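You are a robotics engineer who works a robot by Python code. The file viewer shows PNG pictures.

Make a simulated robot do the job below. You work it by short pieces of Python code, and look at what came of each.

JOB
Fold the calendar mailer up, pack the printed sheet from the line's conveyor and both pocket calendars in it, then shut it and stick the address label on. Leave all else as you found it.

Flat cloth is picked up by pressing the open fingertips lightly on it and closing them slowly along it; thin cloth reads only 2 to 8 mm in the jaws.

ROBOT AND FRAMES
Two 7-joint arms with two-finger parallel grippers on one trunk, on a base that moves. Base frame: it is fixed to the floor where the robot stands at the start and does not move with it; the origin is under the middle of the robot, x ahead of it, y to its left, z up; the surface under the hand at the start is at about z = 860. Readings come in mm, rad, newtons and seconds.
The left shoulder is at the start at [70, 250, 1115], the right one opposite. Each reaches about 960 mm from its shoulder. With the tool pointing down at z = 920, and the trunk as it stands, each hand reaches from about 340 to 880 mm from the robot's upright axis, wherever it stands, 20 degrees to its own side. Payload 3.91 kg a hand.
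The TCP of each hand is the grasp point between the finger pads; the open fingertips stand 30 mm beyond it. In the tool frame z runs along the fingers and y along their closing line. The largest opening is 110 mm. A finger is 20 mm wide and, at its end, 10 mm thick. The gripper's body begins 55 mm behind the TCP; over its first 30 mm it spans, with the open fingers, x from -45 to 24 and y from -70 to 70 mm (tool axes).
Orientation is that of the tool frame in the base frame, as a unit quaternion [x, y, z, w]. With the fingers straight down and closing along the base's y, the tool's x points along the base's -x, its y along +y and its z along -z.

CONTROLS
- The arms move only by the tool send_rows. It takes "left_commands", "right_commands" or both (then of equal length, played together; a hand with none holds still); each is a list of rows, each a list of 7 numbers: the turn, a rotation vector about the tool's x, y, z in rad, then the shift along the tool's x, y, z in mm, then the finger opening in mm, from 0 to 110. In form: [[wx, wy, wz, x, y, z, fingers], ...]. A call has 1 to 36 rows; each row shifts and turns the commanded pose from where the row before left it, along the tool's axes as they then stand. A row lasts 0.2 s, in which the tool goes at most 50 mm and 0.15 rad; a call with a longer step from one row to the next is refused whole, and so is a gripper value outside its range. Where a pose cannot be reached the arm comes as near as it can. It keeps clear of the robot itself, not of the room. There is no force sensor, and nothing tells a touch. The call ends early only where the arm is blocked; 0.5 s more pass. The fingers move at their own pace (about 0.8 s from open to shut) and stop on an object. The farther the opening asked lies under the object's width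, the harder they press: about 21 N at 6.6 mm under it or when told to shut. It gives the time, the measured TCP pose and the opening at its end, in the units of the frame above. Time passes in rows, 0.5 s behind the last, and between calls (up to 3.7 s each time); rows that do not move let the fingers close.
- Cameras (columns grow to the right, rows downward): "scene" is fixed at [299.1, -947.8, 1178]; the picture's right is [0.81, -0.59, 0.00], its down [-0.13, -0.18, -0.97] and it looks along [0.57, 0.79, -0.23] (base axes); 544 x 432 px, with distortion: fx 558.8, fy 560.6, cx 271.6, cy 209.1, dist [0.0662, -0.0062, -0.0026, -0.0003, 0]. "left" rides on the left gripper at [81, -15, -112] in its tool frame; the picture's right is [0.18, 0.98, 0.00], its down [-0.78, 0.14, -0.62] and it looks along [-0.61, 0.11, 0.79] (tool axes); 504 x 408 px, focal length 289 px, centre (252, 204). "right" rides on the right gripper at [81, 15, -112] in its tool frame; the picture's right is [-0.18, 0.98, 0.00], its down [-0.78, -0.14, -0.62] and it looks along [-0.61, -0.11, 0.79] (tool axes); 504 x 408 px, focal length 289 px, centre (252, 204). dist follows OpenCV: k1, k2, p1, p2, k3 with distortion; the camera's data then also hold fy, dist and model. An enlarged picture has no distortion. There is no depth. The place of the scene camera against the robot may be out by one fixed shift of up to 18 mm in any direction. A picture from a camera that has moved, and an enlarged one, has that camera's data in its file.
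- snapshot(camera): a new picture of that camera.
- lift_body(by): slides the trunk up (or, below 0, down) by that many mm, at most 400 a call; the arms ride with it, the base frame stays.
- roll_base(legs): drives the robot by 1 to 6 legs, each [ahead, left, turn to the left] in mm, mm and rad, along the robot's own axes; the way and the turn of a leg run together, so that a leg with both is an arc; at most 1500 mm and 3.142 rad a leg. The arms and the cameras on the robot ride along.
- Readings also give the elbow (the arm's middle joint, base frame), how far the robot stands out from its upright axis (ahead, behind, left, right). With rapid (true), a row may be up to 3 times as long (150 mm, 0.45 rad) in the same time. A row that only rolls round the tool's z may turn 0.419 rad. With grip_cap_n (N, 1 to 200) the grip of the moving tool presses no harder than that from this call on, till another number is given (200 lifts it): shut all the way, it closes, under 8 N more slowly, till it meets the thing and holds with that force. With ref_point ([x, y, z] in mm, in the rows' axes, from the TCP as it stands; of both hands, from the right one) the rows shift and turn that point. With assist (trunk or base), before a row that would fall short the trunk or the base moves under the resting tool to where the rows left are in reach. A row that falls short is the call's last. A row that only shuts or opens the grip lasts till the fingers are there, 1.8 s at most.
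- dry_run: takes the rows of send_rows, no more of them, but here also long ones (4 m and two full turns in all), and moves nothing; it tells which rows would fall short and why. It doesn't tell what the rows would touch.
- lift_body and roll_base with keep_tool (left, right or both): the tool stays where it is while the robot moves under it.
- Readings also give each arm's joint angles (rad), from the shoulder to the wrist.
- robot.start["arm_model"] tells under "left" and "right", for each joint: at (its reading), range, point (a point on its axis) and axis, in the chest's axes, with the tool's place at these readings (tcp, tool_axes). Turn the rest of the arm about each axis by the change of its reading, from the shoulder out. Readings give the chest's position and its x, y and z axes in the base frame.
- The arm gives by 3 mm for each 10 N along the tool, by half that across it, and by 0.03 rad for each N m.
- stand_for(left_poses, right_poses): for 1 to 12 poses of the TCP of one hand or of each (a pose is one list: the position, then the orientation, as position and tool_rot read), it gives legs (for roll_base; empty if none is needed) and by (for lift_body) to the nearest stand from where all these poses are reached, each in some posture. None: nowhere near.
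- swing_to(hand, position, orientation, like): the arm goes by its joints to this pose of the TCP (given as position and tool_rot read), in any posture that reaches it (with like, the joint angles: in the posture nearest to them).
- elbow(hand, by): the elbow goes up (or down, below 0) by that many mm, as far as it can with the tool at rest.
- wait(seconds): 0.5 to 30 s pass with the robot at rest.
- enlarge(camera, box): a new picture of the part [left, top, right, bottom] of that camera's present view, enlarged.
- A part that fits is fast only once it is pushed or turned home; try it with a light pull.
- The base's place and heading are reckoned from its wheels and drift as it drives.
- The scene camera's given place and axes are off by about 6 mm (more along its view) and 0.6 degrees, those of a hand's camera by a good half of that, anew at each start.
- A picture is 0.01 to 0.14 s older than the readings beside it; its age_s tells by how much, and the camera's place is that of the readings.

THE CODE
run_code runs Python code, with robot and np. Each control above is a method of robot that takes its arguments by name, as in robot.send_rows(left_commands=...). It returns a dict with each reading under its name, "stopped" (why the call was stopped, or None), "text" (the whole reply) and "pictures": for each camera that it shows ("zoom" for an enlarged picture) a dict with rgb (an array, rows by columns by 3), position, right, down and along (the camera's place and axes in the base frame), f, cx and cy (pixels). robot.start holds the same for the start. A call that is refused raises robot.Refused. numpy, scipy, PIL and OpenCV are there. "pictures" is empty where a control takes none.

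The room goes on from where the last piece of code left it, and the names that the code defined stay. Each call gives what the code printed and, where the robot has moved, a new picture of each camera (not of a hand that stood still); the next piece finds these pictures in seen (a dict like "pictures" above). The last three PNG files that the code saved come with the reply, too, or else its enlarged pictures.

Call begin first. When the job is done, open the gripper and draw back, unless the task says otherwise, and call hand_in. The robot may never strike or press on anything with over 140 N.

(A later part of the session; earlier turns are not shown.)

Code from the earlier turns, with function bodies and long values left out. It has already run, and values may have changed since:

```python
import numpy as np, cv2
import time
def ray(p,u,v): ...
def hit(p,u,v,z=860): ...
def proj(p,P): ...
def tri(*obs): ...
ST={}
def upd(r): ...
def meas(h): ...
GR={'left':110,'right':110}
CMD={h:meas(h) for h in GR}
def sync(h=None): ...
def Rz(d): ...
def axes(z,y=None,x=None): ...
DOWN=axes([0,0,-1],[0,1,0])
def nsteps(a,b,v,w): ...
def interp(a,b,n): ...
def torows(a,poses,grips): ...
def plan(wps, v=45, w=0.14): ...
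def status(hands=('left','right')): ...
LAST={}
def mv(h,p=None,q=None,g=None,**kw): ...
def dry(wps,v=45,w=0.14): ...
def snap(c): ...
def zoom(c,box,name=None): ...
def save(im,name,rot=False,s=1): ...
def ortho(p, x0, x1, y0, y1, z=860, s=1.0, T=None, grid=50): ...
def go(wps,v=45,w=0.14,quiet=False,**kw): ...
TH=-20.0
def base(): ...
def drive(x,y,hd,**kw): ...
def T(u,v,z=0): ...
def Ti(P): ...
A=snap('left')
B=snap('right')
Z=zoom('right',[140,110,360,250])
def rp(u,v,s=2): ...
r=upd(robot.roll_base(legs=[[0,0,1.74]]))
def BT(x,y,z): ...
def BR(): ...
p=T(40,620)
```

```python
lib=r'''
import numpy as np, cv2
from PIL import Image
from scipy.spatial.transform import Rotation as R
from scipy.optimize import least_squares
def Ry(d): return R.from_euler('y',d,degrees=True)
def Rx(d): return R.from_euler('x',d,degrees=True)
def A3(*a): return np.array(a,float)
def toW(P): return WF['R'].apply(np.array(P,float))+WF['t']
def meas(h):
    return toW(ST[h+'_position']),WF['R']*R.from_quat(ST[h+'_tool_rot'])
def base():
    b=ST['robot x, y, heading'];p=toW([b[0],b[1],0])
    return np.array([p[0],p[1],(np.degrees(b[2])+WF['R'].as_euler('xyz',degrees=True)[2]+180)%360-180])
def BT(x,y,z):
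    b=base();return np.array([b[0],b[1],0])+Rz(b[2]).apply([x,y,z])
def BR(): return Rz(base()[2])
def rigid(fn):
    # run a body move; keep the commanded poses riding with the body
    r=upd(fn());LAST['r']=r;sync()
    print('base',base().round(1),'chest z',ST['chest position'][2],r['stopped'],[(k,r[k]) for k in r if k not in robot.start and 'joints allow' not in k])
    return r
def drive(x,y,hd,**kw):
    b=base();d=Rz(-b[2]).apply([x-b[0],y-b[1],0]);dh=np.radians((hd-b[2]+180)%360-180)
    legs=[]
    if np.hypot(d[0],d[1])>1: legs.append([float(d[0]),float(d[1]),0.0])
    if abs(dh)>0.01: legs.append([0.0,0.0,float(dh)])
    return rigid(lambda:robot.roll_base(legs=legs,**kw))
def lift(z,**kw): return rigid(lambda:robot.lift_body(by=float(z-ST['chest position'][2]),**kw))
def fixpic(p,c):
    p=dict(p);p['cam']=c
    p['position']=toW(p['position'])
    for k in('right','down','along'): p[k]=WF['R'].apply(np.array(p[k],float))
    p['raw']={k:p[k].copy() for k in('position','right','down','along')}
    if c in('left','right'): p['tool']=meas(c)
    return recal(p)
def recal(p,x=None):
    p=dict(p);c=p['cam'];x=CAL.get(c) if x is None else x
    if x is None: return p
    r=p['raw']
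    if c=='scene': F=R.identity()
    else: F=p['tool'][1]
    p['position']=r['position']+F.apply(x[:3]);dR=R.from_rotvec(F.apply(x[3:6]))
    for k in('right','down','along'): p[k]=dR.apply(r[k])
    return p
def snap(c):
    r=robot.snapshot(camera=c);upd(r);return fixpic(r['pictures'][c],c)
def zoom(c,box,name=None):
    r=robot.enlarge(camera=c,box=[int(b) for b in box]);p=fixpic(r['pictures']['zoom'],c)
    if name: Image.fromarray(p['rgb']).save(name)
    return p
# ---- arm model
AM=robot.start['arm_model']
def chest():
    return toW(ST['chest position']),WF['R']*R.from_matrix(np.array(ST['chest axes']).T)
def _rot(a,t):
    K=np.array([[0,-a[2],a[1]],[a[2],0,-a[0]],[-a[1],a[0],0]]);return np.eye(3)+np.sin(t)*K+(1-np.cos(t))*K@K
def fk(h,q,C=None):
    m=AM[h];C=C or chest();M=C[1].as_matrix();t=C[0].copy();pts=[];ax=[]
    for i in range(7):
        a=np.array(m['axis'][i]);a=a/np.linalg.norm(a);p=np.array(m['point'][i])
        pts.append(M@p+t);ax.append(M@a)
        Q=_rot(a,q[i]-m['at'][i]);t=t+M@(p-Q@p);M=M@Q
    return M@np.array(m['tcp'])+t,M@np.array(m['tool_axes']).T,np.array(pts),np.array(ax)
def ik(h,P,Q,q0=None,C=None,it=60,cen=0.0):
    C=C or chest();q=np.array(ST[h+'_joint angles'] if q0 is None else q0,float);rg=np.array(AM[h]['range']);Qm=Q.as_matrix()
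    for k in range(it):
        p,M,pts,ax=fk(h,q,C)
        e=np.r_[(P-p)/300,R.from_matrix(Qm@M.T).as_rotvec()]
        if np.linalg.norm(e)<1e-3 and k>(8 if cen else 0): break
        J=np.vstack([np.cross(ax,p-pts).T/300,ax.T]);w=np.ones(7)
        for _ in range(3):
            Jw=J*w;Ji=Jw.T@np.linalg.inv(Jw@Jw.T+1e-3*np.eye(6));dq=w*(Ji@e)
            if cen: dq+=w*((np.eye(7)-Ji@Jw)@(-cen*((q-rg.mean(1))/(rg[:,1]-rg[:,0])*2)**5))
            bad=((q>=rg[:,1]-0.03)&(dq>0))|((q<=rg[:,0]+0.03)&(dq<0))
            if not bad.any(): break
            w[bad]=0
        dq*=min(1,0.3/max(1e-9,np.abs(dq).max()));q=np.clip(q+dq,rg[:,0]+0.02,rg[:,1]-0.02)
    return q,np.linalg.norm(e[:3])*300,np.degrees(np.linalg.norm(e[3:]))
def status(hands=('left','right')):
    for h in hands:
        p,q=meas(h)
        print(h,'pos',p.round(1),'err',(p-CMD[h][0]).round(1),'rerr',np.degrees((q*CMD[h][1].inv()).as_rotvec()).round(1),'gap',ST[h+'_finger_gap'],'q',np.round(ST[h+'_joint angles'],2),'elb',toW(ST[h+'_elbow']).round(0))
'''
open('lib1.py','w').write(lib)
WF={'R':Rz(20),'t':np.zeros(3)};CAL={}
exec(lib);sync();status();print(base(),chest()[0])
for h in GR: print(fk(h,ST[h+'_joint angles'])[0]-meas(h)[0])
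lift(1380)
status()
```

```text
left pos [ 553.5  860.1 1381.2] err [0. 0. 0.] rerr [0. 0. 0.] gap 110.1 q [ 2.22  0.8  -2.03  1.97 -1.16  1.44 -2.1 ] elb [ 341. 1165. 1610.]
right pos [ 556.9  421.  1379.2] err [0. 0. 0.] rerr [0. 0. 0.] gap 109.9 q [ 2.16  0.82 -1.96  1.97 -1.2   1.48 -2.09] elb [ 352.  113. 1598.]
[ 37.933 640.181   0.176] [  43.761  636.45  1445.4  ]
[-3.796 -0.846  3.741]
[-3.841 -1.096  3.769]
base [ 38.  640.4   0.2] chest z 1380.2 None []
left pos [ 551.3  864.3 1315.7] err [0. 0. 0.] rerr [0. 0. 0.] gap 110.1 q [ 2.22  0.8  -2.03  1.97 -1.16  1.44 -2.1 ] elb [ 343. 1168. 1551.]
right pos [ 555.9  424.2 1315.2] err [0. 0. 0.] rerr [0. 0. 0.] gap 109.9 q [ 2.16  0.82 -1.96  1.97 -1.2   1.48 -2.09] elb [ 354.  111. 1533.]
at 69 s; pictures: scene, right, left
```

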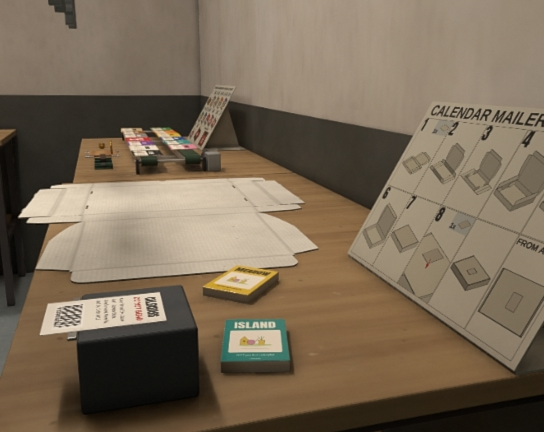

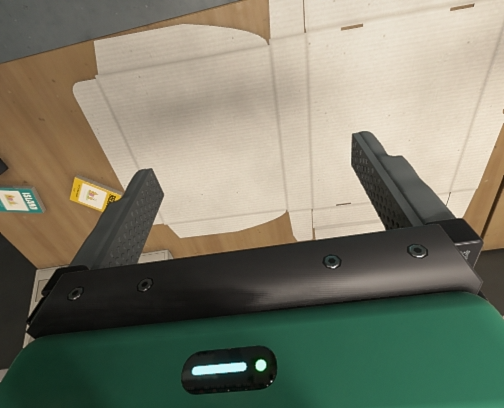

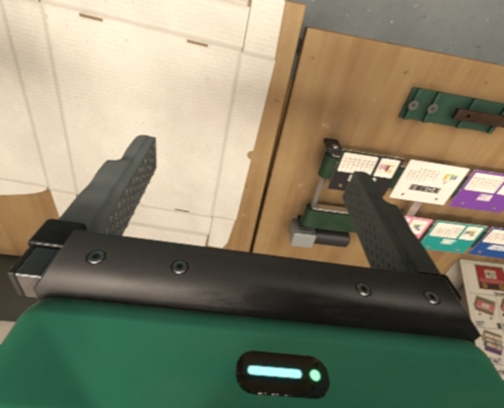

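```python
p=snap('left')
SL=[hit(p,90,17),hit(p,197,43),hit(p,184,211)]
p2=snap('right');SL.append(hit(p2,344,204));SL=np.array(SL);print(SL)
CAMP={'left':A3(81,-15,-112),'right':A3(81,15,-112)}
def lookpose(h,target,dist,yaw,tilt,ang=18):
    # tool pose so that target is seen ang deg off the tool z (toward -x), at dist from the camera
    q=Rz(yaw)*Ry(-tilt)*DOWN
    d=q.apply([-np.sin(np.radians(ang)),0,np.cos(np.radians(ang))])
    return np.array(target,float)-d*dist-q.apply(CAMP[h]),q
def slotobs(h):
    full=snap(h);obs=[]
    for i,S in enumerate(SL):
        u,v=proj(full,S)[0]
        if not(25<u<480 and 15<v<235): continue
        u0=int(np.clip(u-42,0,420));v0=int(np.clip(v-34,0,340))
        obs.append((i,zoom(h,[u0,v0,u0+84,v0+68])))
    return full,obs
OBS=[]
cen=A3(720,665,860)
mv('left',[480,1080,1320],DOWN,quiet=True)
for yaw,tilt,dist,tg in [(0,0,560,cen),(35,0,560,cen),(70,0,520,cen),(30,20,480,cen),(0,-5,330,A3(560,670,860)),(50,0,300,A3(560,670,860)),(10,25,330,A3(900,660,860))]:
    P,Q=lookpose('right',tg,dist,yaw,tilt)
    print(P,ik('right',P,Q)[1:])
    try: mv('right',P,Q,quiet=True)
    except RuntimeError: pass
    OBS.append(('right',)+slotobs('right'))
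save(np.vstack([np.hstack([o[1]['rgb'][:260] for o in OBS[i:i+2]]) for i in (0,2,4)]),'a.png')
```

```text
[[572.153 594.687 860.   ]
 [577.321 771.541 860.   ]
 [963.65  766.181 860.   ]
 [955.014 586.303 860.   ]]
[ 627.95   650.    1280.592] (np.float64(0.000998926320723825), np.float64(8.441890555649015e-05))
[ 653.201  599.915 1280.592] (np.float64(0.11071304686951972), np.float64(0.012074991691132611))
[ 706.84   584.987 1242.549] (np.float64(97.84718295638542), np.float64(25.699544272316892))
NOTE right hand out of reach, approached as far as the arm can row 3 (row 3: joint 7 at its end (1 is at the shoulder); short by 3.0 mm and 0.035 rad)
STOPPED None
right pos [ 683.2  589.8 1259.5] err [-23.7   4.8  17. ] rerr [  0.    0.2 -15.6] gap 109.9 q [ 1.7   0.36 -1.59  1.44 -1.45  1.61 -3.  ] elb [ 488.  270. 1433.]
[ 570.666  561.462 1160.703] (np.float64(0.05927502206154207), np.float64(0.009659163486748617))
[ 556.696  655.    1062.909] (np.float64(0.11025118781422097), np.float64(0.014872009075334505))
[ 563.967  651.392 1033.317] (np.float64(0.0010102538333866757), np.float64(0.000574738863707552))
[ 799.874  627.114 1034.072] (np.float64(0.10050224378781687), np.float64(0.00218626906661784))
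at 85 s; pictures: scene, right, left, a.png
```

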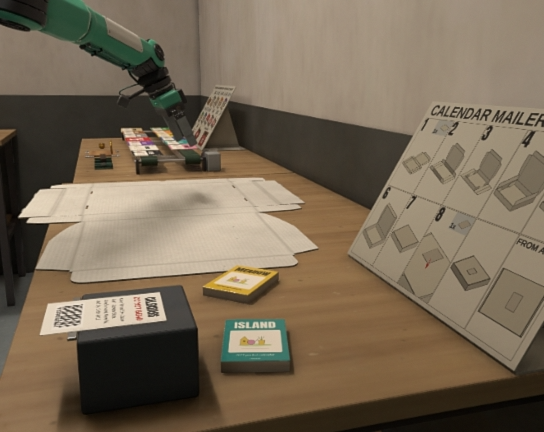

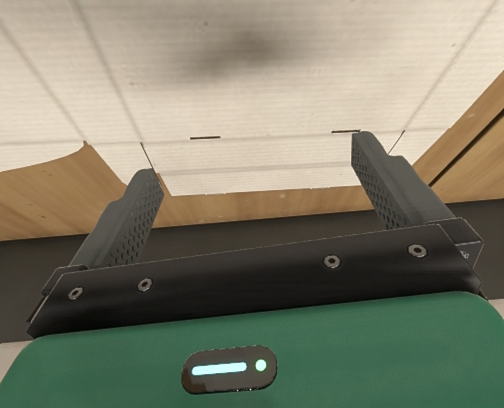

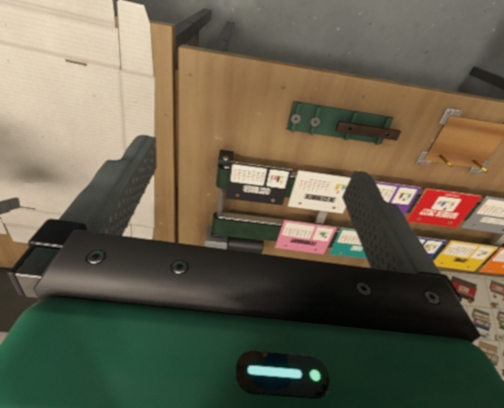

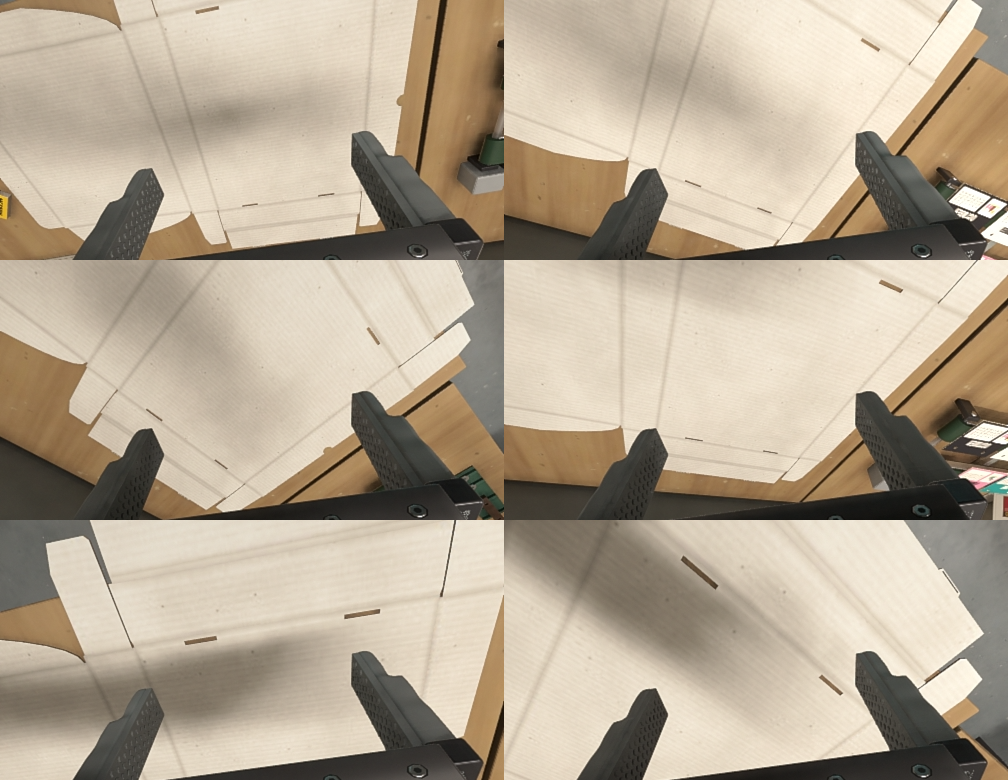

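```python
mv('right',[560,500,1150],DOWN,quiet=True)
mv('right',[500,230,1250],DOWN,quiet=True)
for yaw,tilt,dist,tg in [(0,-5,560,A3(690,690,860)),(-30,-5,560,A3(690,690,860)),(-48,0,500,A3(690,690,860)),(-20,15,480,A3(680,690,860)),(0,-5,330,A3(560,690,860)),(-45,0,300,A3(560,690,860)),(-10,25,330,A3(900,690,860)),(25,0,330,A3(570,690,860))]:
    P,Q=lookpose('left',tg,dist,yaw,tilt)
    try: mv('left',P,Q,quiet=True)
    except RuntimeError: pass
    OBS.append(('left',)+slotobs('left'))
tiles=[]
for k,(h,full,obs) in enumerate(OBS):
    for i,z in obs:
        t=cv2.resize(z['rgb'],(168,136),interpolation=cv2.INTER_AREA).copy();cv2.putText(t,f'{k}:{i}',(3,14),0,0.5,(255,0,0),1);tiles.append(t)
while len(tiles)%7: tiles.append(tiles[0]*0)
save(np.vstack([np.hstack(tiles[i:i+7]) for i in range(0,len(tiles),7)]),'a.png')
```

```text
at 104 s; pictures: scene, right, left, a.png
```

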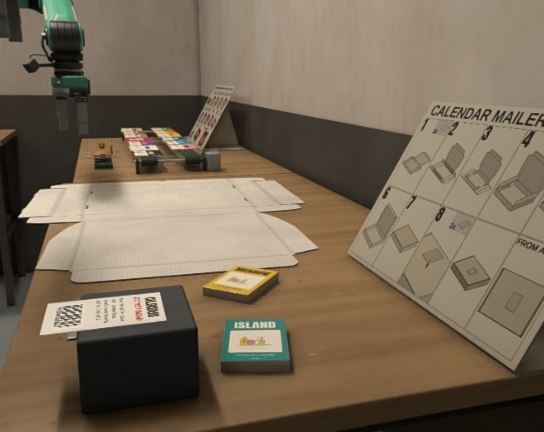

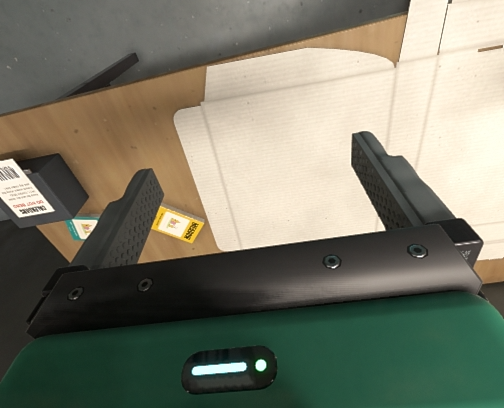

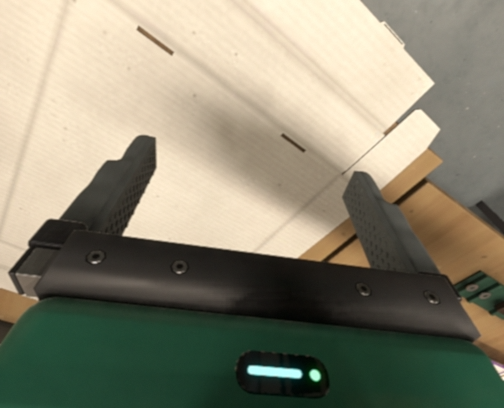

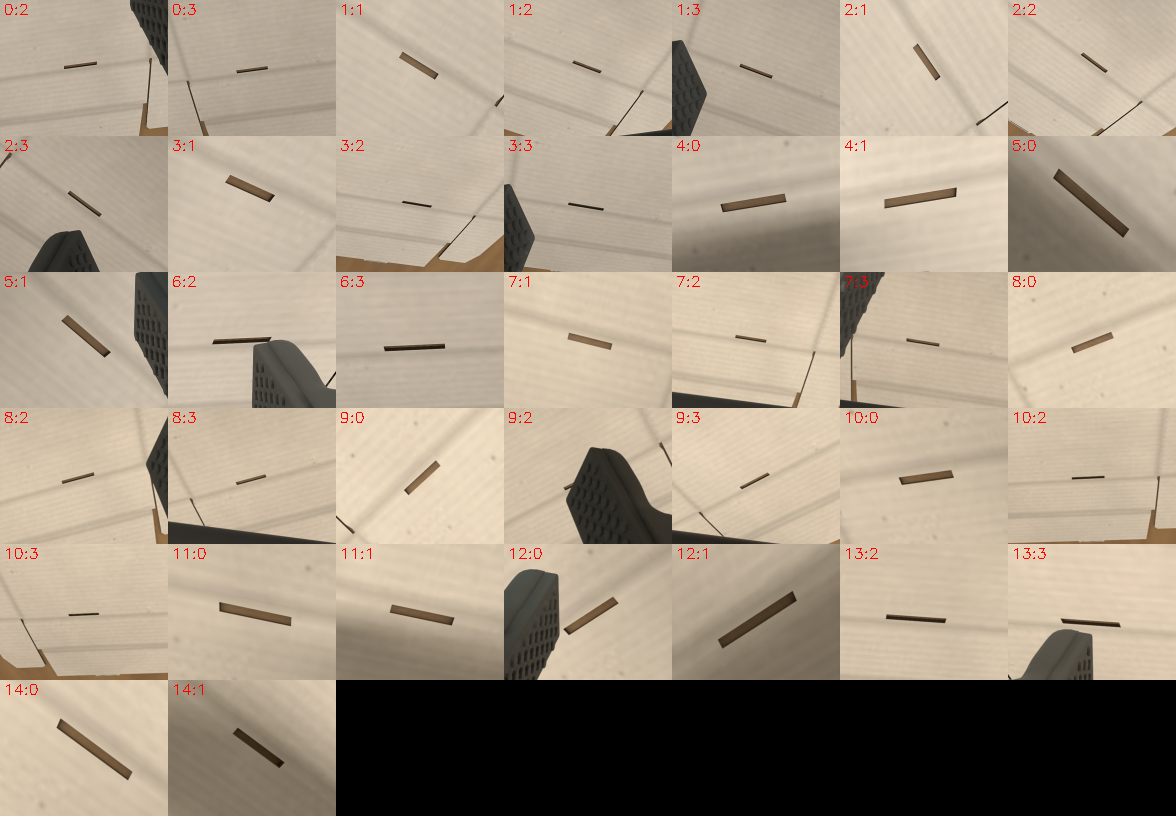

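```python
D=[]
for k,(h,full,obs) in enumerate(OBS):
    for i,z in obs:
        if (k,i) in[(6,2),(9,2)]: continue
        g=z['rgb'].astype('f4').mean(2);bg=cv2.morphologyEx(cv2.GaussianBlur(g,(0,0),2),cv2.MORPH_CLOSE,np.ones((61,61)))
        m=(cv2.GaussianBlur(g,(0,0),1)/bg<0.76).astype('u1')
        n,lab,st,ce=cv2.connectedComponentsWithStats(m)
        c=[j for j in range(1,n) if st[j,4]>250]
        j=min(c,key=lambda j:np.linalg.norm(ce[j]-[252,204]))
        D.append((k,h,i,z,ce[j]+0.5))
def res(x,show=False):
    out=[]
    for k,h,i,z,uv in D:
        p=recal(z,x[12:18] if h=='left' else x[18:24]);o,d=ray(p,*uv);X=x[3*i:3*i+3]
        e=(X-o)-d*((X-o)@d);out+=list(e)
        if show: print(k,i,e.round(1),end=' | ')
    for j in(12,18): out+=list(x[j:j+3]/3*0.7)+list(x[j+3:j+6]/0.006*0.7)
    out+=list((x[2:12:3]-x[2:12:3].mean())*3)
    return np.array(out)
x0=np.r_[SL.ravel(),np.zeros(12)]
print(np.sqrt((res(x0)**2).mean()))
s=least_squares(res,x0,x_scale=np.r_[np.ones(15),[.003]*3,1,1,1,[.003]*3]);res(s.x,True)
print('\n',np.sqrt((s.fun**2).mean()));print(s.x[:12].reshape(4,3));print(s.x[12:15],np.degrees(s.x[15:18]),s.x[18:21],np.degrees(s.x[21:24]))
CAL['left']=s.x[12:18];CAL['right']=s.x[18:24];SL=s.x[:12].reshape(4,3)
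```

```text
2.2032100293622046
0 2 [0.9 0.2 0.7] | 0 3 [0.6 0.5 0.4] | 1 1 [-1.7 -0.1 -0.1] | 1 2 [-0.9 -0.4 -0.8] | 1 3 [-1.3 -0.5 -0.9] | 2 1 [ 0.9 -0.2 -0.2] | 2 2 [ 1.7 -0.7  0.8] | 2 3 [ 1.5 -0.8  0.9] | 3 1 [0.3 0.3 0.3] | 3 2 [-0.2  0.7  0.2] | 3 3 [-0.2  1.1 -0.1] | 4 0 [ 0.1  0.4 -0.1] | 4 1 [ 0.7 -0.3  0.1] | 5 0 [-0.2  0.5 -0.1] | 5 1 [ 0.1 -0.6 -0.3] | 6 3 [-0.3  0.4 -0.4] | 7 1 [-0.5  0.8  0.1] | 7 2 [-0.4  0.7 -0.2] | 7 3 [-0.1  0.6 -0.2] | 8 0 [-0.2  0.5 -0.1] | 8 2 [-0.1  0.4 -0.1] | 8 3 [ 0.   0.3 -0.1] | 9 0 [ 0.3 -1.2  0.5] | 9 3 [ 0.5 -0.7  0.7] | 10 0 [-0.2 -0.4  0.1] | 10 2 [ 0.  -0.7  0. ] | 10 3 [-0.1 -1.1  0.5] | 11 0 [-0.3  1.  -0.4] | 11 1 [-0.5  1.1  0.1] | 12 0 [-0.4 -0.7  0.3] | 12 1 [-0.  -0.9 -0.1] | 13 2 [-1.  -0.1 -1.2] | 13 3 [-0.7  0.3 -1. ] | 14 0 [ 0.9 -0.1  0.3] | 14 1 [ 0.8 -0.   0.2] | 
 0.6123203815079897
[[569.523 593.411 863.555]
 [574.839 769.217 863.588]
 [960.594 757.761 863.671]
 [955.081 581.49  863.64 ]]
[ 3.749 -5.134 -2.225] [-0.176 -0.156 -0.125] [ 1.513  1.981 -4.326] [ 0.012 -0.041  0.686]
at 104 s; pictures: none, as the robot has not moved
```

```python
BX={'o':A3(*SL.mean(0)[:2],860.3),'yaw':-1.73}
def B2W(P): return Rz(BX['yaw']).apply(np.array(P,float))+BX['o']
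def W2B(P): return Rz(-BX['yaw']).apply(np.array(P,float)-BX['o'])
print(W2B(SL))
def mosaic(ps,x0,x1,y0,y1,z=3.2,s=2,grid=20,T=None):
    T=T or B2W
    ims=[ortho(p,x0,x1,y0,y1,z,s,T,0) for p in ps]
    im=ims[0].copy()
    for o in ims[1:]:
        m=im.sum(2)==0;im[m]=o[m]
    for gx in np.arange(np.ceil(x0/grid)*grid,x1,grid):
        cv2.putText(im,'%d'%gx,(2,int((x1-gx)*s)+4),0,0.4,(255,0,0),1)
        for gy in np.arange(np.ceil(y0/grid)*grid,y1,grid):
            cv2.circle(im,(int(round((y1-gy)*s)),int(round((x1-gx)*s))),1,(0,0,255),-1)
    for gy in np.arange(np.ceil(y0/grid)*grid,y1,grid):
        cv2.putText(im,'%d'%gy,(int((y1-gy)*s)-12,12),0,0.4,(255,0,0),1)
    return im
def zooms(h,boxes): return [zoom(h,b) for b in boxes]
QUAD=[[0,0,252,204],[252,0,504,204],[126,0,378,204]]
mv('left',B2W([-265,150,190]),Rz(-12)*Ry(8)*DOWN,quiet=True)
ZL=zooms('left',QUAD)
save(mosaic(ZL,-350,-150,-20,260,s=4),'a.png')
mv('left',[480,1000,1200],DOWN,quiet=True)
mv('right',B2W([-265,-190,190]),Rz(10)*Ry(8)*DOWN,quiet=True)
ZR=zooms('right',QUAD)
save(mosaic(ZR,-350,-150,-320,-40,s=4),'b.png')
mv('right',B2W([-200,-490,230]),Rz(10)*Ry(8)*DOWN,quiet=True)
ZR2=zooms('right',QUAD)
save(mosaic(ZR2,-300,-100,-640,-280,s=3),'c.png')
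```

```text
[[-192.92   -87.923    3.255]
 [-192.914   87.963    3.288]
 [ 193.011   88.158    3.371]
 [ 192.822  -88.198    3.34 ]]
at 112 s; pictures: scene, right, left, a.png, b.png, c.png
```

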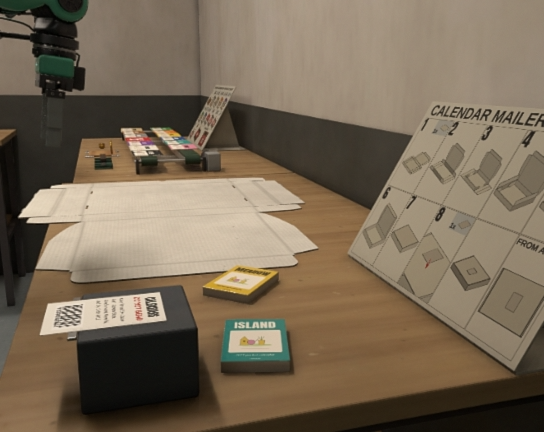

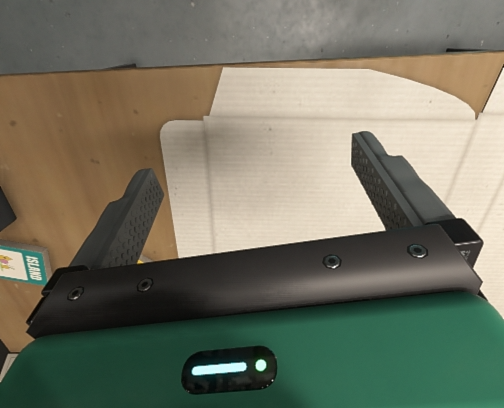

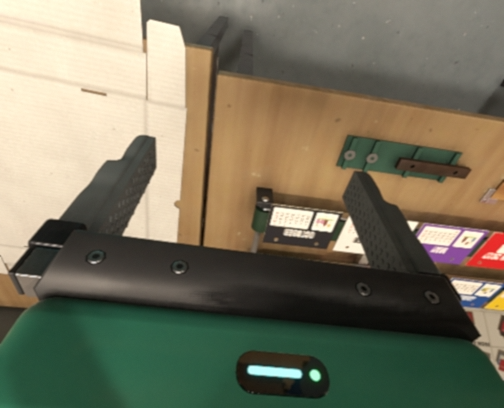

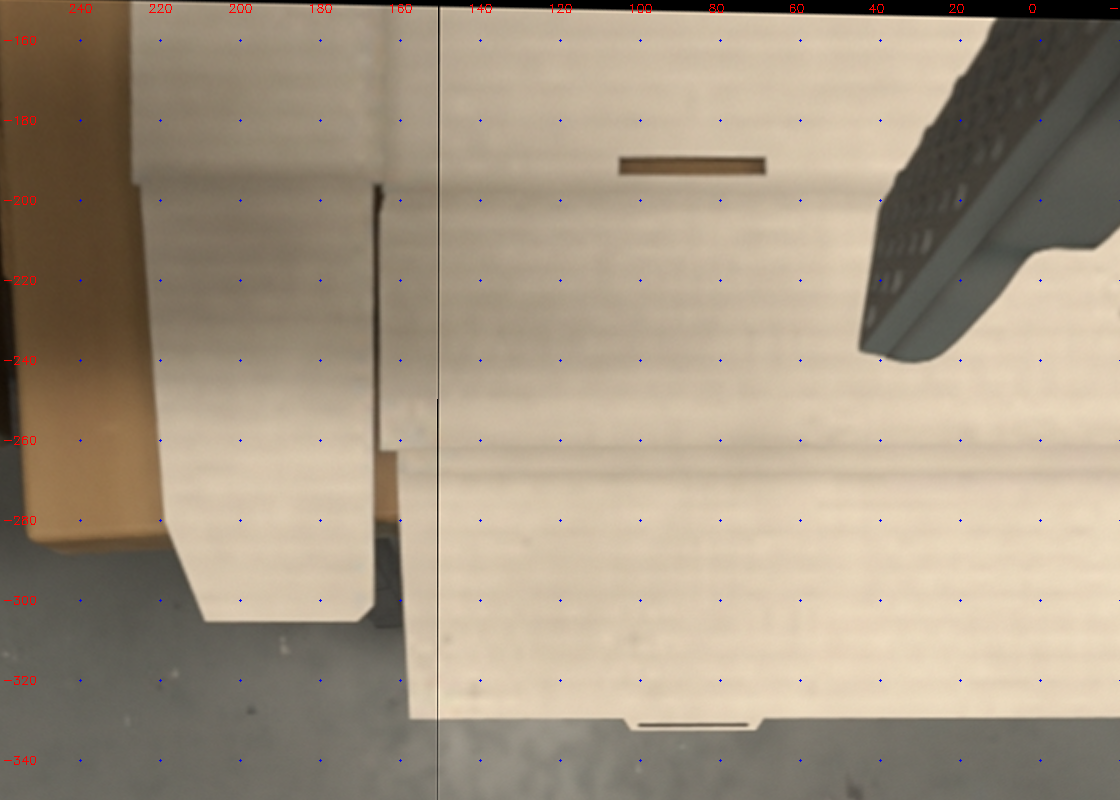

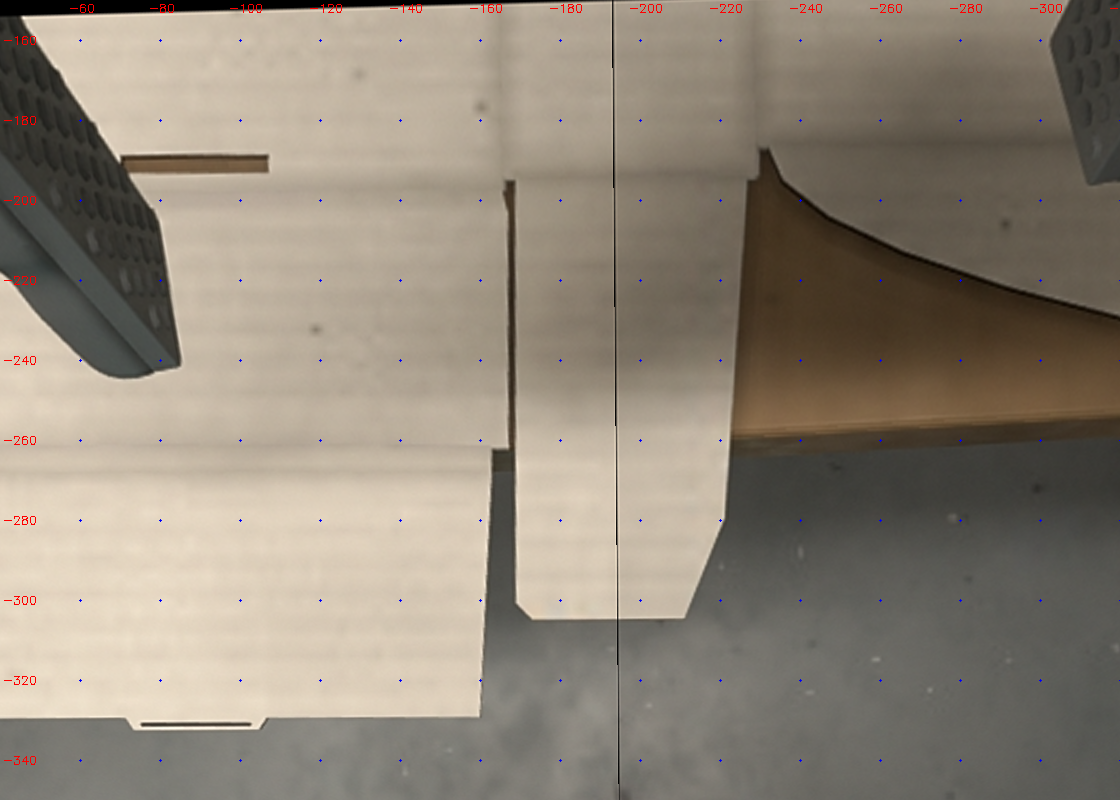

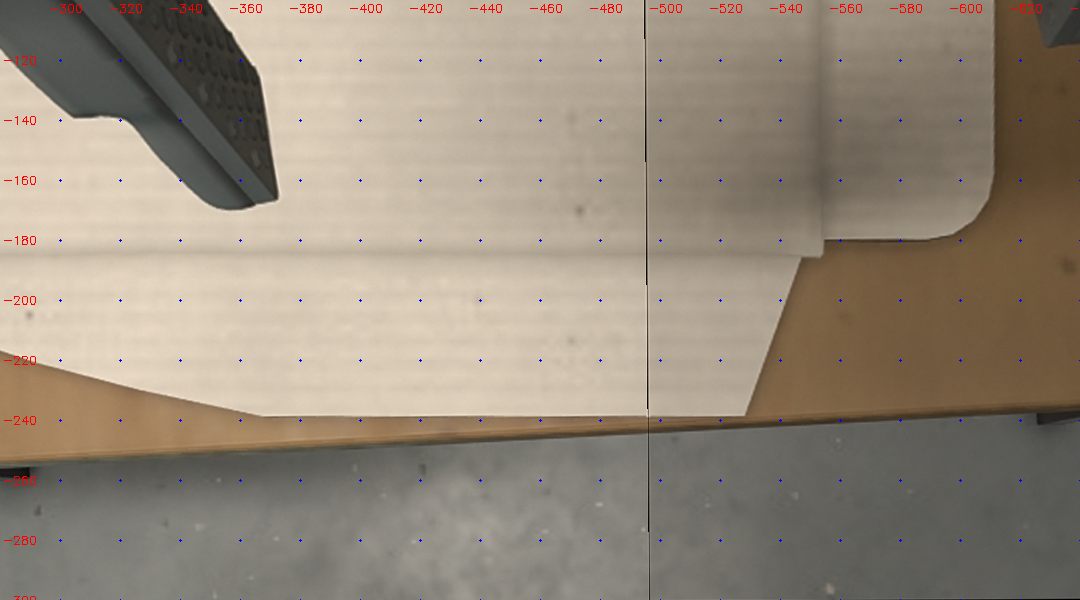

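```python
go([{'left':([600,800,1080],DOWN,0),'right':([620,420,1080],Rz(50)*Ry(-60)*DOWN)}])
p=snap('right');save(p,'a.png',True,2)
z=zoom('scene',[0,0,160,160]);save(z,'b.png',s=2)
```

```text
left pos [ 602.   796.7 1078.8] err [ 2.  -3.3 -1.2] rerr [ 0.2 -0.1  0.1] gap 0.0 q [ 1.66  0.61 -1.97  1.8  -1.59  1.21 -1.97] elb [ 441. 1109. 1408.]
right pos [ 618.5  421.  1078.8] err [-1.5  1.  -1.2] rerr [ 0.  -0.1 -0. ] gap 109.9 q [ 1.12  1.15 -1.6   1.97 -2.05  0.19 -3.02] elb [ 277.   36. 1302.]
at 116 s; pictures: scene, right, left, a.png, b.png
```

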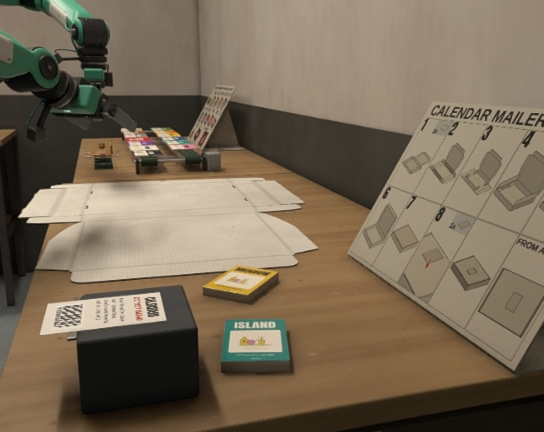

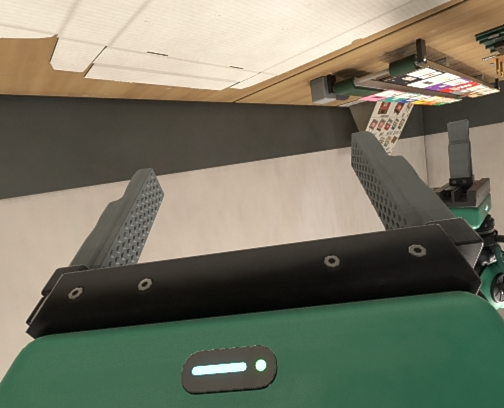

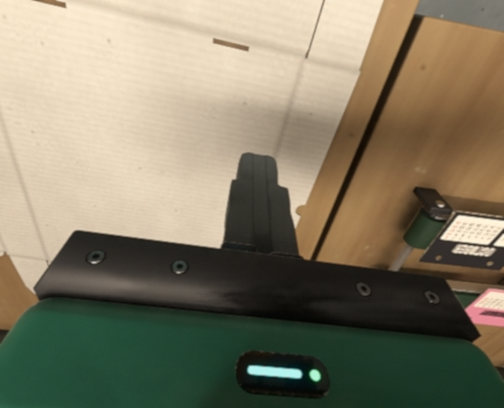

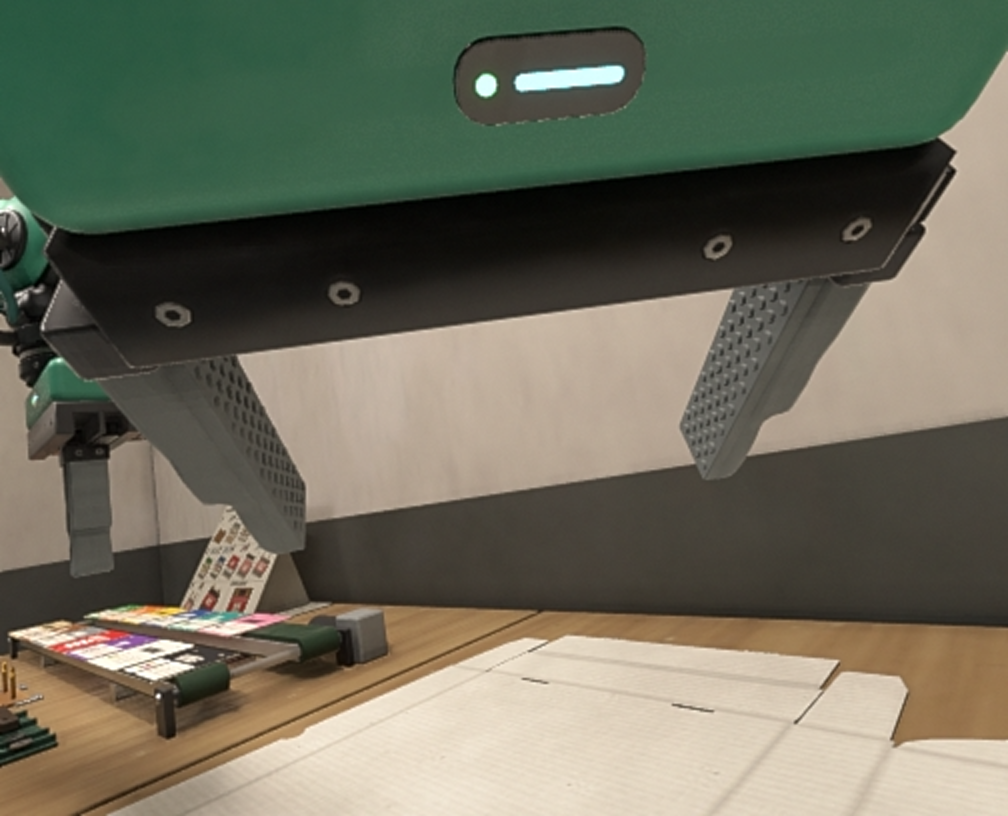

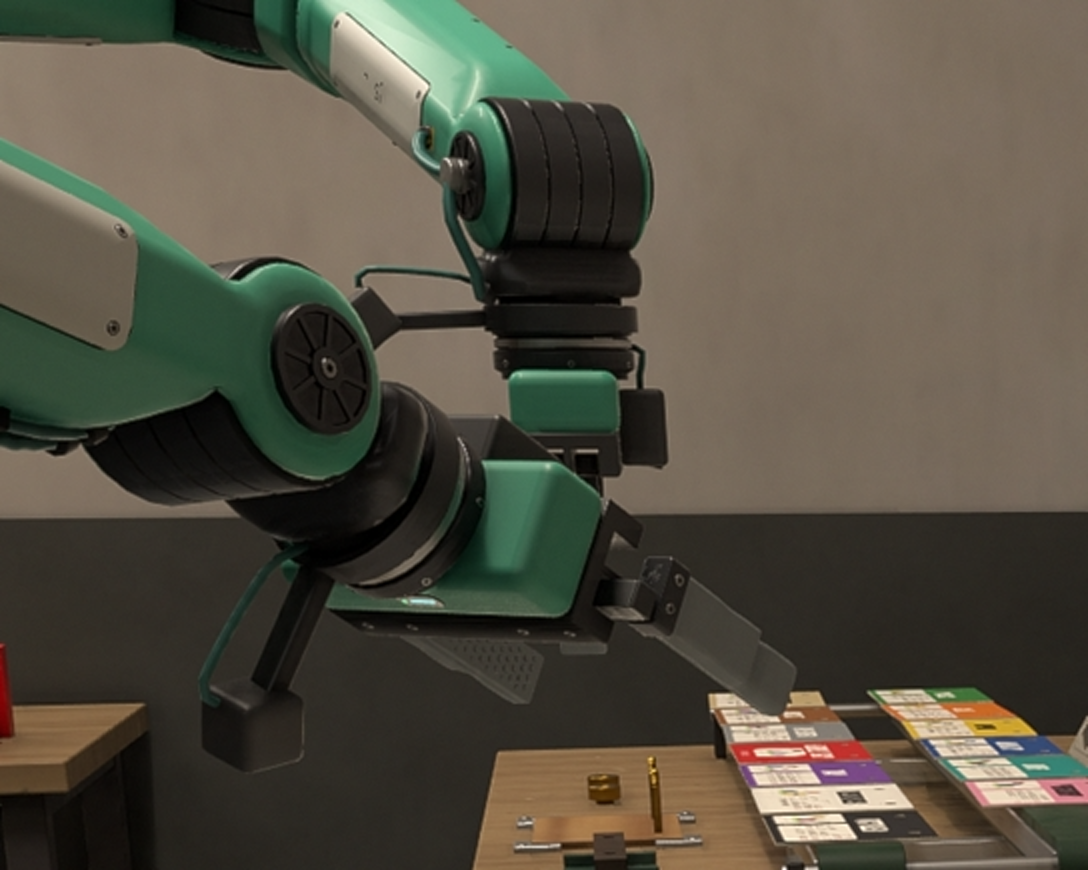

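```python
lib=r'''
# box frame: x=a across, y=b to the front wall, z up from the table. 'n' side a<0, 'f' side a>0
ZH=1.6
def _m(poly,s): return [(s*a,b) for a,b in poly]
PAN={'floor':(None,None,None,[(-198.5,-165),(198.5,-165),(198.5,165),(-198.5,165)]),
 'front':('floor',(0,165),(1,0,0),[(-196,165),(196,165),(196,228),(12,228),(0,217),(-12,228),(-196,228)]),
 'back':('floor',(0,-165),(-1,0,0),[(-196,-165),(196,-165),(196,-229),(-196,-229)]),
 'lid':('back',(0,-229),(-1,0,0),[(-186,-229),(186,-229),(186,-553),(-186,-553)]),
 'tuck':('lid',(0,-553),(-1,0,0),[(-181,-553),(181,-553),(181,-591),(175,-605),(161,-611),(-161,-611),(-175,-605),(-181,-591)])}
for n,s in(('n',-1),('f',1)):
    ear=[(196,167.5),(302,167.5),(306,171.5),(306,210),(281,220),(196,226)]
    PAN['ef'+n]=('front',(s*196,0),(0,-s,0),_m(ear,s))
    PAN['eb'+n]=('back',(s*196,0),(0,-s,0),_m([(a,-b) for a,b in ear],s))
    PAN['s'+n]=('floor',(s*198.5,0),(0,-s,0),_m([(198.5,-166),(263,-166),(263,166),(198.5,166)],s))
    PAN['t'+n]=('s'+n,(s*263,0),(0,-s,0),_m([(263,-162),(269.5,-162),(269.5,162),(263,162)],s))
    PAN['i'+n]=('t'+n,(s*269.5,0),(0,-s,0),_m([(269.5,-161.5),(330,-159),(330,-105),(333,-104),(333,-72),(330,-70),(330,70),(333,72),(333,104),(330,105),(330,159),(269.5,161.5)],s))
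    PAN['l'+n]=('lid',(s*186,0),(0,-s,0),_m([(186,-231),(196,-235),(205,-247),(214,-267),(223,-293),(231,-325),(240,-368),(240,-528),(186,-547)],s))
def frames(ang,bx=None):
    bx=bx or BX;R0=Rz(bx['yaw'])*bx.get('tilt',R.identity())
    F={'floor':(R0.as_matrix(),np.array(bx['o'],float))}
    for n,(par,pt,ax,poly) in PAN.items():
        if par is None: continue
        M,t=F[par];Q=_rot(np.array(ax,float),np.radians(ang.get(n,0)));p=A3(*pt,ZH)
        F[n]=(M@Q,t+M@(p-Q@p))
    return F
def ppt(n,a,b,off=0,ang=None,bx=None):
    M,t=frames(ANG if ang is None else ang,bx)[n];return M@A3(a,b,ZH+off)+t
def prot(n,ang=None,bx=None): return R.from_matrix(frames(ANG if ang is None else ang,bx)[n][0])
def line3(im,p,P0,P1,col,s,flip):
    Ps=np.linspace(P0,P1,12);d=(Ps-p['position'])@p['along'];Ps=Ps[d>25]
    if len(Ps)<2: return
    uv=proj(p,Ps)*s
    if flip: uv=np.array([im.shape[1],im.shape[0]])-uv
    if np.abs(uv).max()>2e4: return
    cv2.polylines(im,[np.round((uv-0.5)*8).astype(np.int32)],False,col,1,cv2.LINE_AA,3)
def overlay(p,name=None,ang=None,bx=None,s=2,flip=None,only=None,crop=True):
    if flip is None: flip=p['cam']!='scene' and p['down'][2]>0
    im=p['rgb'][::-1,::-1] if flip else p['rgb']
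    im=cv2.resize(np.ascontiguousarray(im),None,fx=s,fy=s,interpolation=cv2.INTER_CUBIC)
    F=frames(ANG if ang is None else ang,bx)
    for n,(par,pt,ax,poly) in PAN.items():
        if only is not None and n not in only: continue
        M,t=F[n];P=[M@A3(a,b,ZH)+t for a,b in poly]
        for i in range(len(P)): line3(im,p,P[i-1],P[i],(0,90,255),s,flip)
    if name: Image.fromarray(im).save(name)
    return im
def ikpath(h,poses,q0=None,C=None,show=True):
    q=q0;worst=(0,0)
    for P,Q in poses:
        q,e,a=ik(h,np.array(P,float),Q,q,C,cen=0.1)
        if show: print(np.round(q,2),round(e,1),round(a,1),'elb',fk(h,q,C)[2][3].round(0))
        worst=(max(worst[0],e),max(worst[1],a))
    return q,worst
'''
open('lib2.py','w').write(lib);exec(lib)
ANG={}
def eargrip(n,a,b,ang,cam):
    # tool z along the ear toward the box; cam=+1: camera toward +b (flat state)
    s=1 if n[-1]=='n' else -1
    return ppt(n,a,b,0,ang),prot(n,ang)*axes([s,0,0],x=[0,cam,0])
for cam in(1,-1):
    print('cam',cam)
    P0,Q0=eargrip('efn',-318,195,{},cam)
    q,_=ikpath('left',interp(CMD['left'],(P0,Q0),8),show=False)
    ikpath('left',[eargrip('efn',-318,195,{'front':t},cam) for t in(0,45,90,135)],q)
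overlay(snap('scene'),'a.png');
```

```text
cam 1
[ 1.2   0.11 -2.55  1.79 -2.84  1.99 -1.99] 95.5 34.1 elb [ 472.  925. 1223.]
[ 1.25  0.1  -2.55  1.86 -2.84  1.99 -2.79] 96.1 32.4 elb [ 480.  924. 1242.]
[ 1.21  0.1  -2.55  1.82 -2.84  1.99 -2.98] 69.5 46.9 elb [ 475.  921. 1228.]
[ 1.69 -0.38 -2.55  2.42 -1.98  1.99 -2.98] 231.4 54.7 elb [ 474.  734. 1409.]
cam -1
[-0.44  0.35 -0.38  1.68 -2.2  -0.57 -2.28] 0.0 0.0 elb [ -38. 1020. 1032.]
[-0.5   0.19 -0.22  1.75 -2.49 -0.42 -2.91] 0.0 0.0 elb [ -67.  962. 1029.]
[-0.49  0.32 -0.19  1.76 -2.84 -0.34 -2.98] 46.3 17.7 elb [ -56. 1014. 1038.]
[-0.2   0.88 -0.48  1.95 -2.84  0.18 -2.98] 118.2 45.6 elb [  71. 1194. 1123.]
at 116 s; pictures: a.png
```

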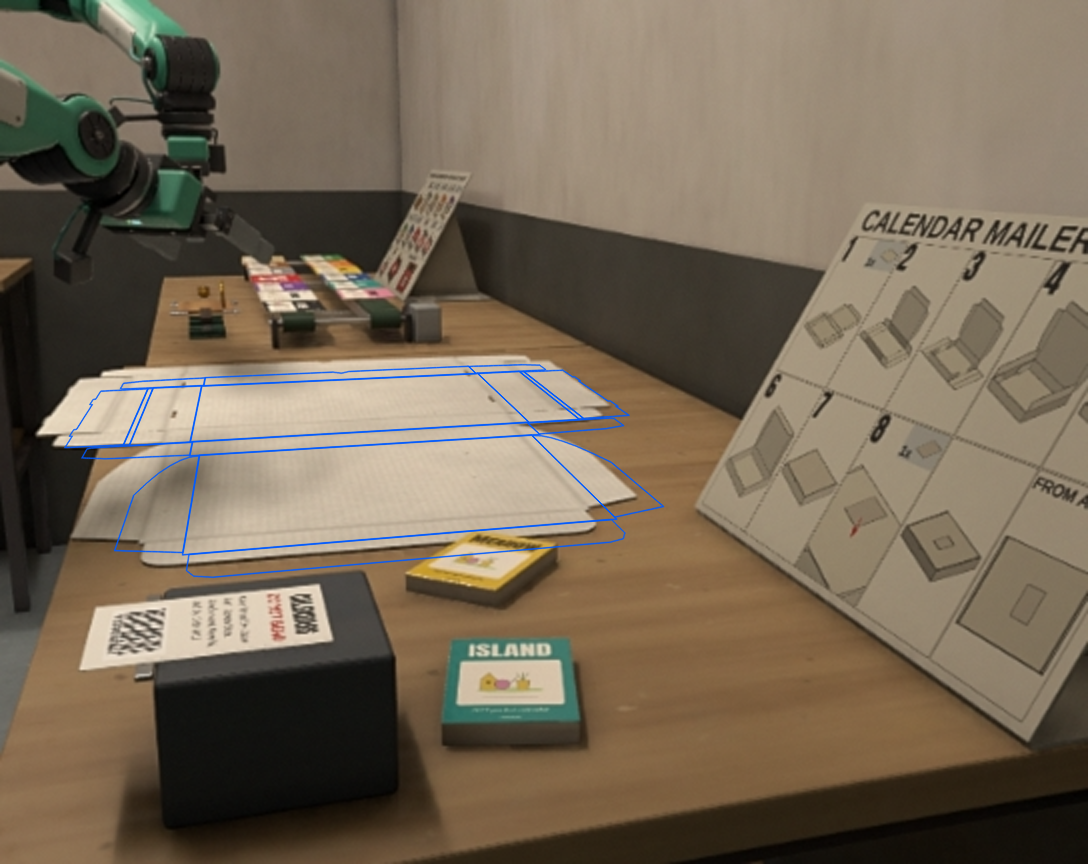

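```python
ps=snap('scene')
pts=[((-240,-528),(73,537)),((240,-528),(635,496)),((-330,-159),(38,434)),((-330,159),(79,380)),((330,-159),(610,406)),((306,-210),(602,417)),((-306,-210),(54,446)),((-192.5,-88),(174,414)),((-192.5,88),(185,384)),((192.5,-88),(491,399)),((192.5,88),(468,373)),((-186,-553),(142,543))]
def fitscene(p,P,uv):
    def f(x): return np.r_[(proj(recal(p,x),P)-uv).ravel()*2,x[:3]/30,x[3:]/0.03]
    s=least_squares(f,np.zeros(6),x_scale=[1,1,1,.002,.002,.002]);print(s.x[:3],np.degrees(s.x[3:]),s.fun[:-6].round(1));return s.x
CAL['scene']=fitscene(ps,np.array([B2W([*a,3]) for a,b in pts]),np.array([b for a,b in pts])/2)
overlay(zoom('scene',[0,130,330,310]),'a.png')
rng=np.random.default_rng(0)
def margin(h,q):
    rg=np.array(AM[h]['range']);return np.minimum(q-rg[:,0],rg[:,1]-q).min()
def postures(h,poses,n=24,C=None,top=5,show=True):
    C=C or chest();rg=np.array(AM[h]['range']);out=[]
    for k in range(n):
        q=np.r_[rng.uniform(0.3,1.8),rng.uniform(0.3,1.2),rng.uniform(-2,-0.6),rng.uniform(1,2),rng.uniform(rg[4:,0],rg[4:,1])]
        qs=[];ok=True
        for P,Q in poses:
            q,e,a=ik(h,np.array(P,float),Q,q,C,cen=0.1,it=40)
            if e>2 or a>1: ok=False;break
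            qs.append(q)
        if ok:
            m=min(margin(h,q) for q in qs);el=min(fk(h,q,C)[2][3][2] for q in qs)
            if not any(np.abs(qs[0]-o[2][0]).max()<0.5 for o in out): out.append((m,el,qs))
    out.sort(key=lambda o:-o[0])
    if show:
        for m,el,qs in out[:top]: print(round(m,2),'elbz',round(el),qs[0].round(2),qs[-1].round(2))
        if not out: print('none')
    return [o[2][0] for o in out]
t0=time.time()
for h in('left','right'):
  for cam in(1,-1):
    print(h,cam);postures(h,[eargrip('efn',-318,195,{'front':t},cam) for t in(0,45,90,135)])
print(time.time()-t0)
```

```text
[36.904  0.706 -6.356] [-0.336 -0.105  0.471] [ 0.8  0.5 -0.5  0.7 -0.8  0.8  1.6 -0.9 -0.2 -0.2  1.3 -1.1 -1.  -1.   0.6  0.3 -1.1  1.1  0.1  0.2 -0.9  0.4 -0.  -0.7]
left 1
0.71 elbz 1073 [ 0.19  0.78 -1.42  1.68 -1.43 -1.28  0.65] [ 0.19  0.71 -1.42  1.74 -1.4  -1.3  -1.85]
0.41 elbz 1098 [ 0.6   0.74 -2.01  1.68 -1.17 -1.59  0.73] [ 0.47  0.7  -1.8   1.74 -1.23 -1.52 -1.79]
0.24 elbz 1025 [-0.49  0.17 -0.19  1.68 -2.63 -0.44  1.16] [-0.5   0.1  -0.25  1.74 -2.54 -0.41 -1.38]
0.04 elbz 1025 [-0.5  -0.1   0.08  1.68  2.77 -0.42  1.87] [-0.52 -0.36  0.19  1.74  2.25 -0.5  -0.19]
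0.04 elbz 1035 [-0.45 -0.36  0.35  1.68  2.13 -0.61  2.32] [-0.52 -0.36  0.19  1.74  2.25 -0.5  -0.19]
left -1
0.73 elbz 1064 [ 0.09  0.77 -1.29  1.68  1.66  1.21  0.64] [ 0.07  0.69 -1.25  1.74  1.67  1.2  -1.86]
0.56 elbz 1024 [-0.34  0.51 -0.59  1.68  1.22  0.74  0.71] [-0.49  0.16 -0.3   1.74  0.75  0.45 -1.49]
0.37 elbz 1096 [ 0.66  0.71 -2.09  1.68  2.02  1.64  0.75] [ 0.45  0.71 -1.78  1.74  1.9   1.51 -1.79]
0.06 elbz 1034 [-0.45 -0.34  0.33  1.68 -0.98  0.59  2.3 ] [-0.52 -0.33  0.16  1.74 -0.81  0.47 -0.24]
right 1
0.02 elbz 1003 [ 0.29 -0.38 -1.56  0.74 -1.3  -1.47 -2.71] [ 0.19 -0.2  -1.39  1.06 -1.47 -1.39 -0.51]
0.02 elbz 1001 [ 0.28 -0.38 -1.55  0.74  1.83  1.47  0.43] [ 0.14 -0.21 -1.32  1.06  1.6   1.35  2.63]
right -1
0.02 elbz 1002 [ 0.29 -0.38 -1.56  0.74 -1.3  -1.47  0.43] [ 0.18 -0.21 -1.38  1.06 -1.48 -1.38  2.63]
0.02 elbz 1001 [ 0.28 -0.38 -1.56  0.74  1.83  1.47 -2.71] [ 0.15 -0.21 -1.33  1.06  1.61  1.35 -0.51]
1.8117892742156982
at 116 s; pictures: a.png
```

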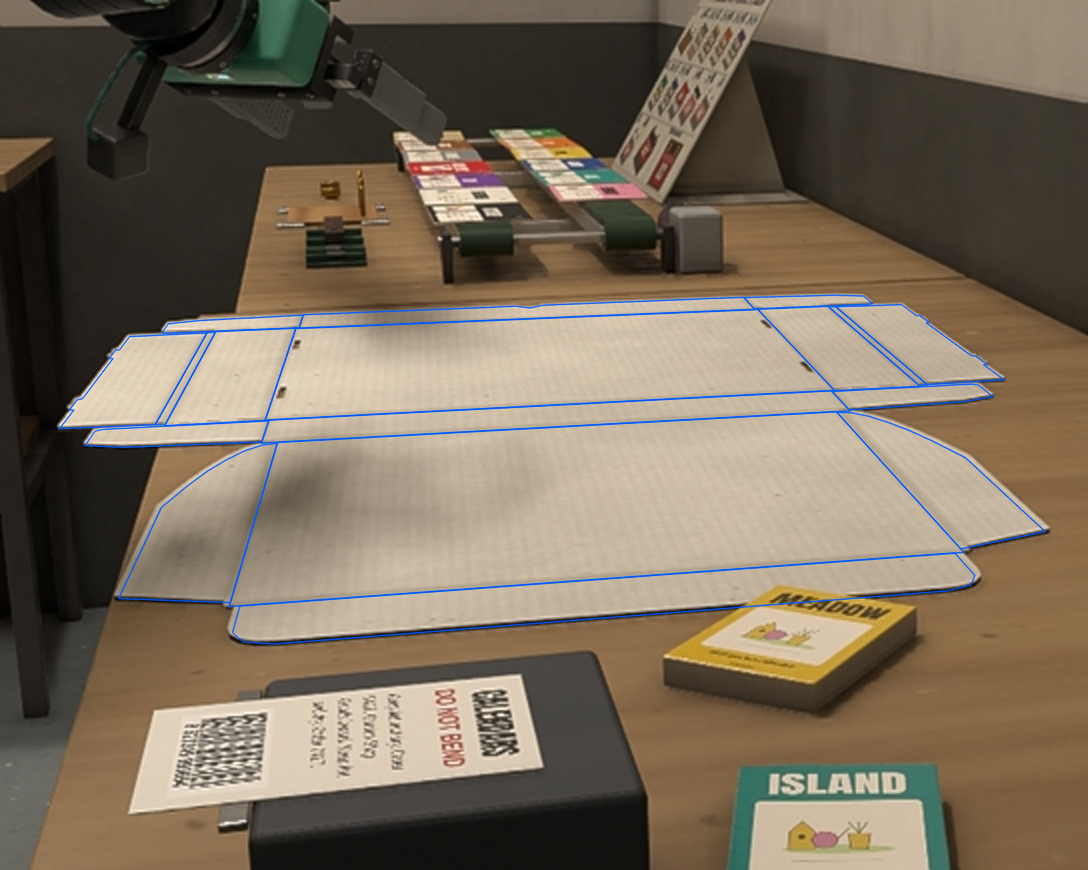

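```python
def swing(h,P,Q,like=None):
    Pb=WF['R'].inv().apply(np.array(P,float)-WF['t']);Qb=(WF['R'].inv()*Q).as_quat()
    kw={} if like is None else {'like':[float(x) for x in like]}
    r=upd(robot.swing_to(hand=h,position=[float(x) for x in Pb],orientation=[float(x) for x in Qb],**kw));LAST['r']=r
    CMD[h]=(np.array(P,float),Q)
    if r['stopped']: print('STOPPED',r['stopped']);sync(h)
    status([h])
def settle(*hs,quiet=False):
    t={h:CMD[h] for h in hs}
    for h in hs: sync(h)
    go([t],quiet=quiet)
mv('right',[560,380,1120],DOWN,0,quiet=True)
P0,Q0=eargrip('efn',-360,198,{},1)
Pup=P0+[30,0,230]
qs=postures('left',[(Pup,Q0),(P0+[0,0,100],Q0),(P0,Q0)]+[eargrip('efn',-318,198,{'front':t},1) for t in(0,45,90,135)])
swing('left',Pup,Q0,qs[0])
```

```text
0.14 elbz 1085 [ 1.06  0.98 -2.25  2.38 -1.03 -1.71  0.42] [ 0.34  0.71 -1.62  1.75 -1.31 -1.41 -1.83]
0.14 elbz 1068 [ 0.3   1.08 -1.38  2.38 -1.15 -1.33  0.22] [ 0.14  0.7  -1.35  1.75 -1.43 -1.25 -1.87]
0.13 elbz 1024 [-0.64 -0.05  0.01  2.38 -2.74  0.18  1.14] [-0.48  0.15 -0.31  1.75 -2.38 -0.45 -1.51]
0.04 elbz 1028 [-0.64  0.1  -0.06  2.38  2.73  0.18  2.02] [-0.52 -0.37  0.18  1.75  2.26 -0.49 -0.2 ]
0.04 elbz 1029 [-0.55  0.53 -0.32  2.38  1.97  0.56  2.96] [-0.52 -0.37  0.18  1.75  2.26 -0.49 -0.2 ]
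left pos [ 441.6  885.7 1090.9] err [ 0.5  1.4 -1. ] rerr [-0.1  0.  -0.2] gap 0.0 q [ 0.97  1.03 -2.15  2.39 -1.06 -1.66  0.39] elb [ 281. 1228. 1250.]
at 123 s; pictures: scene, right, left
```

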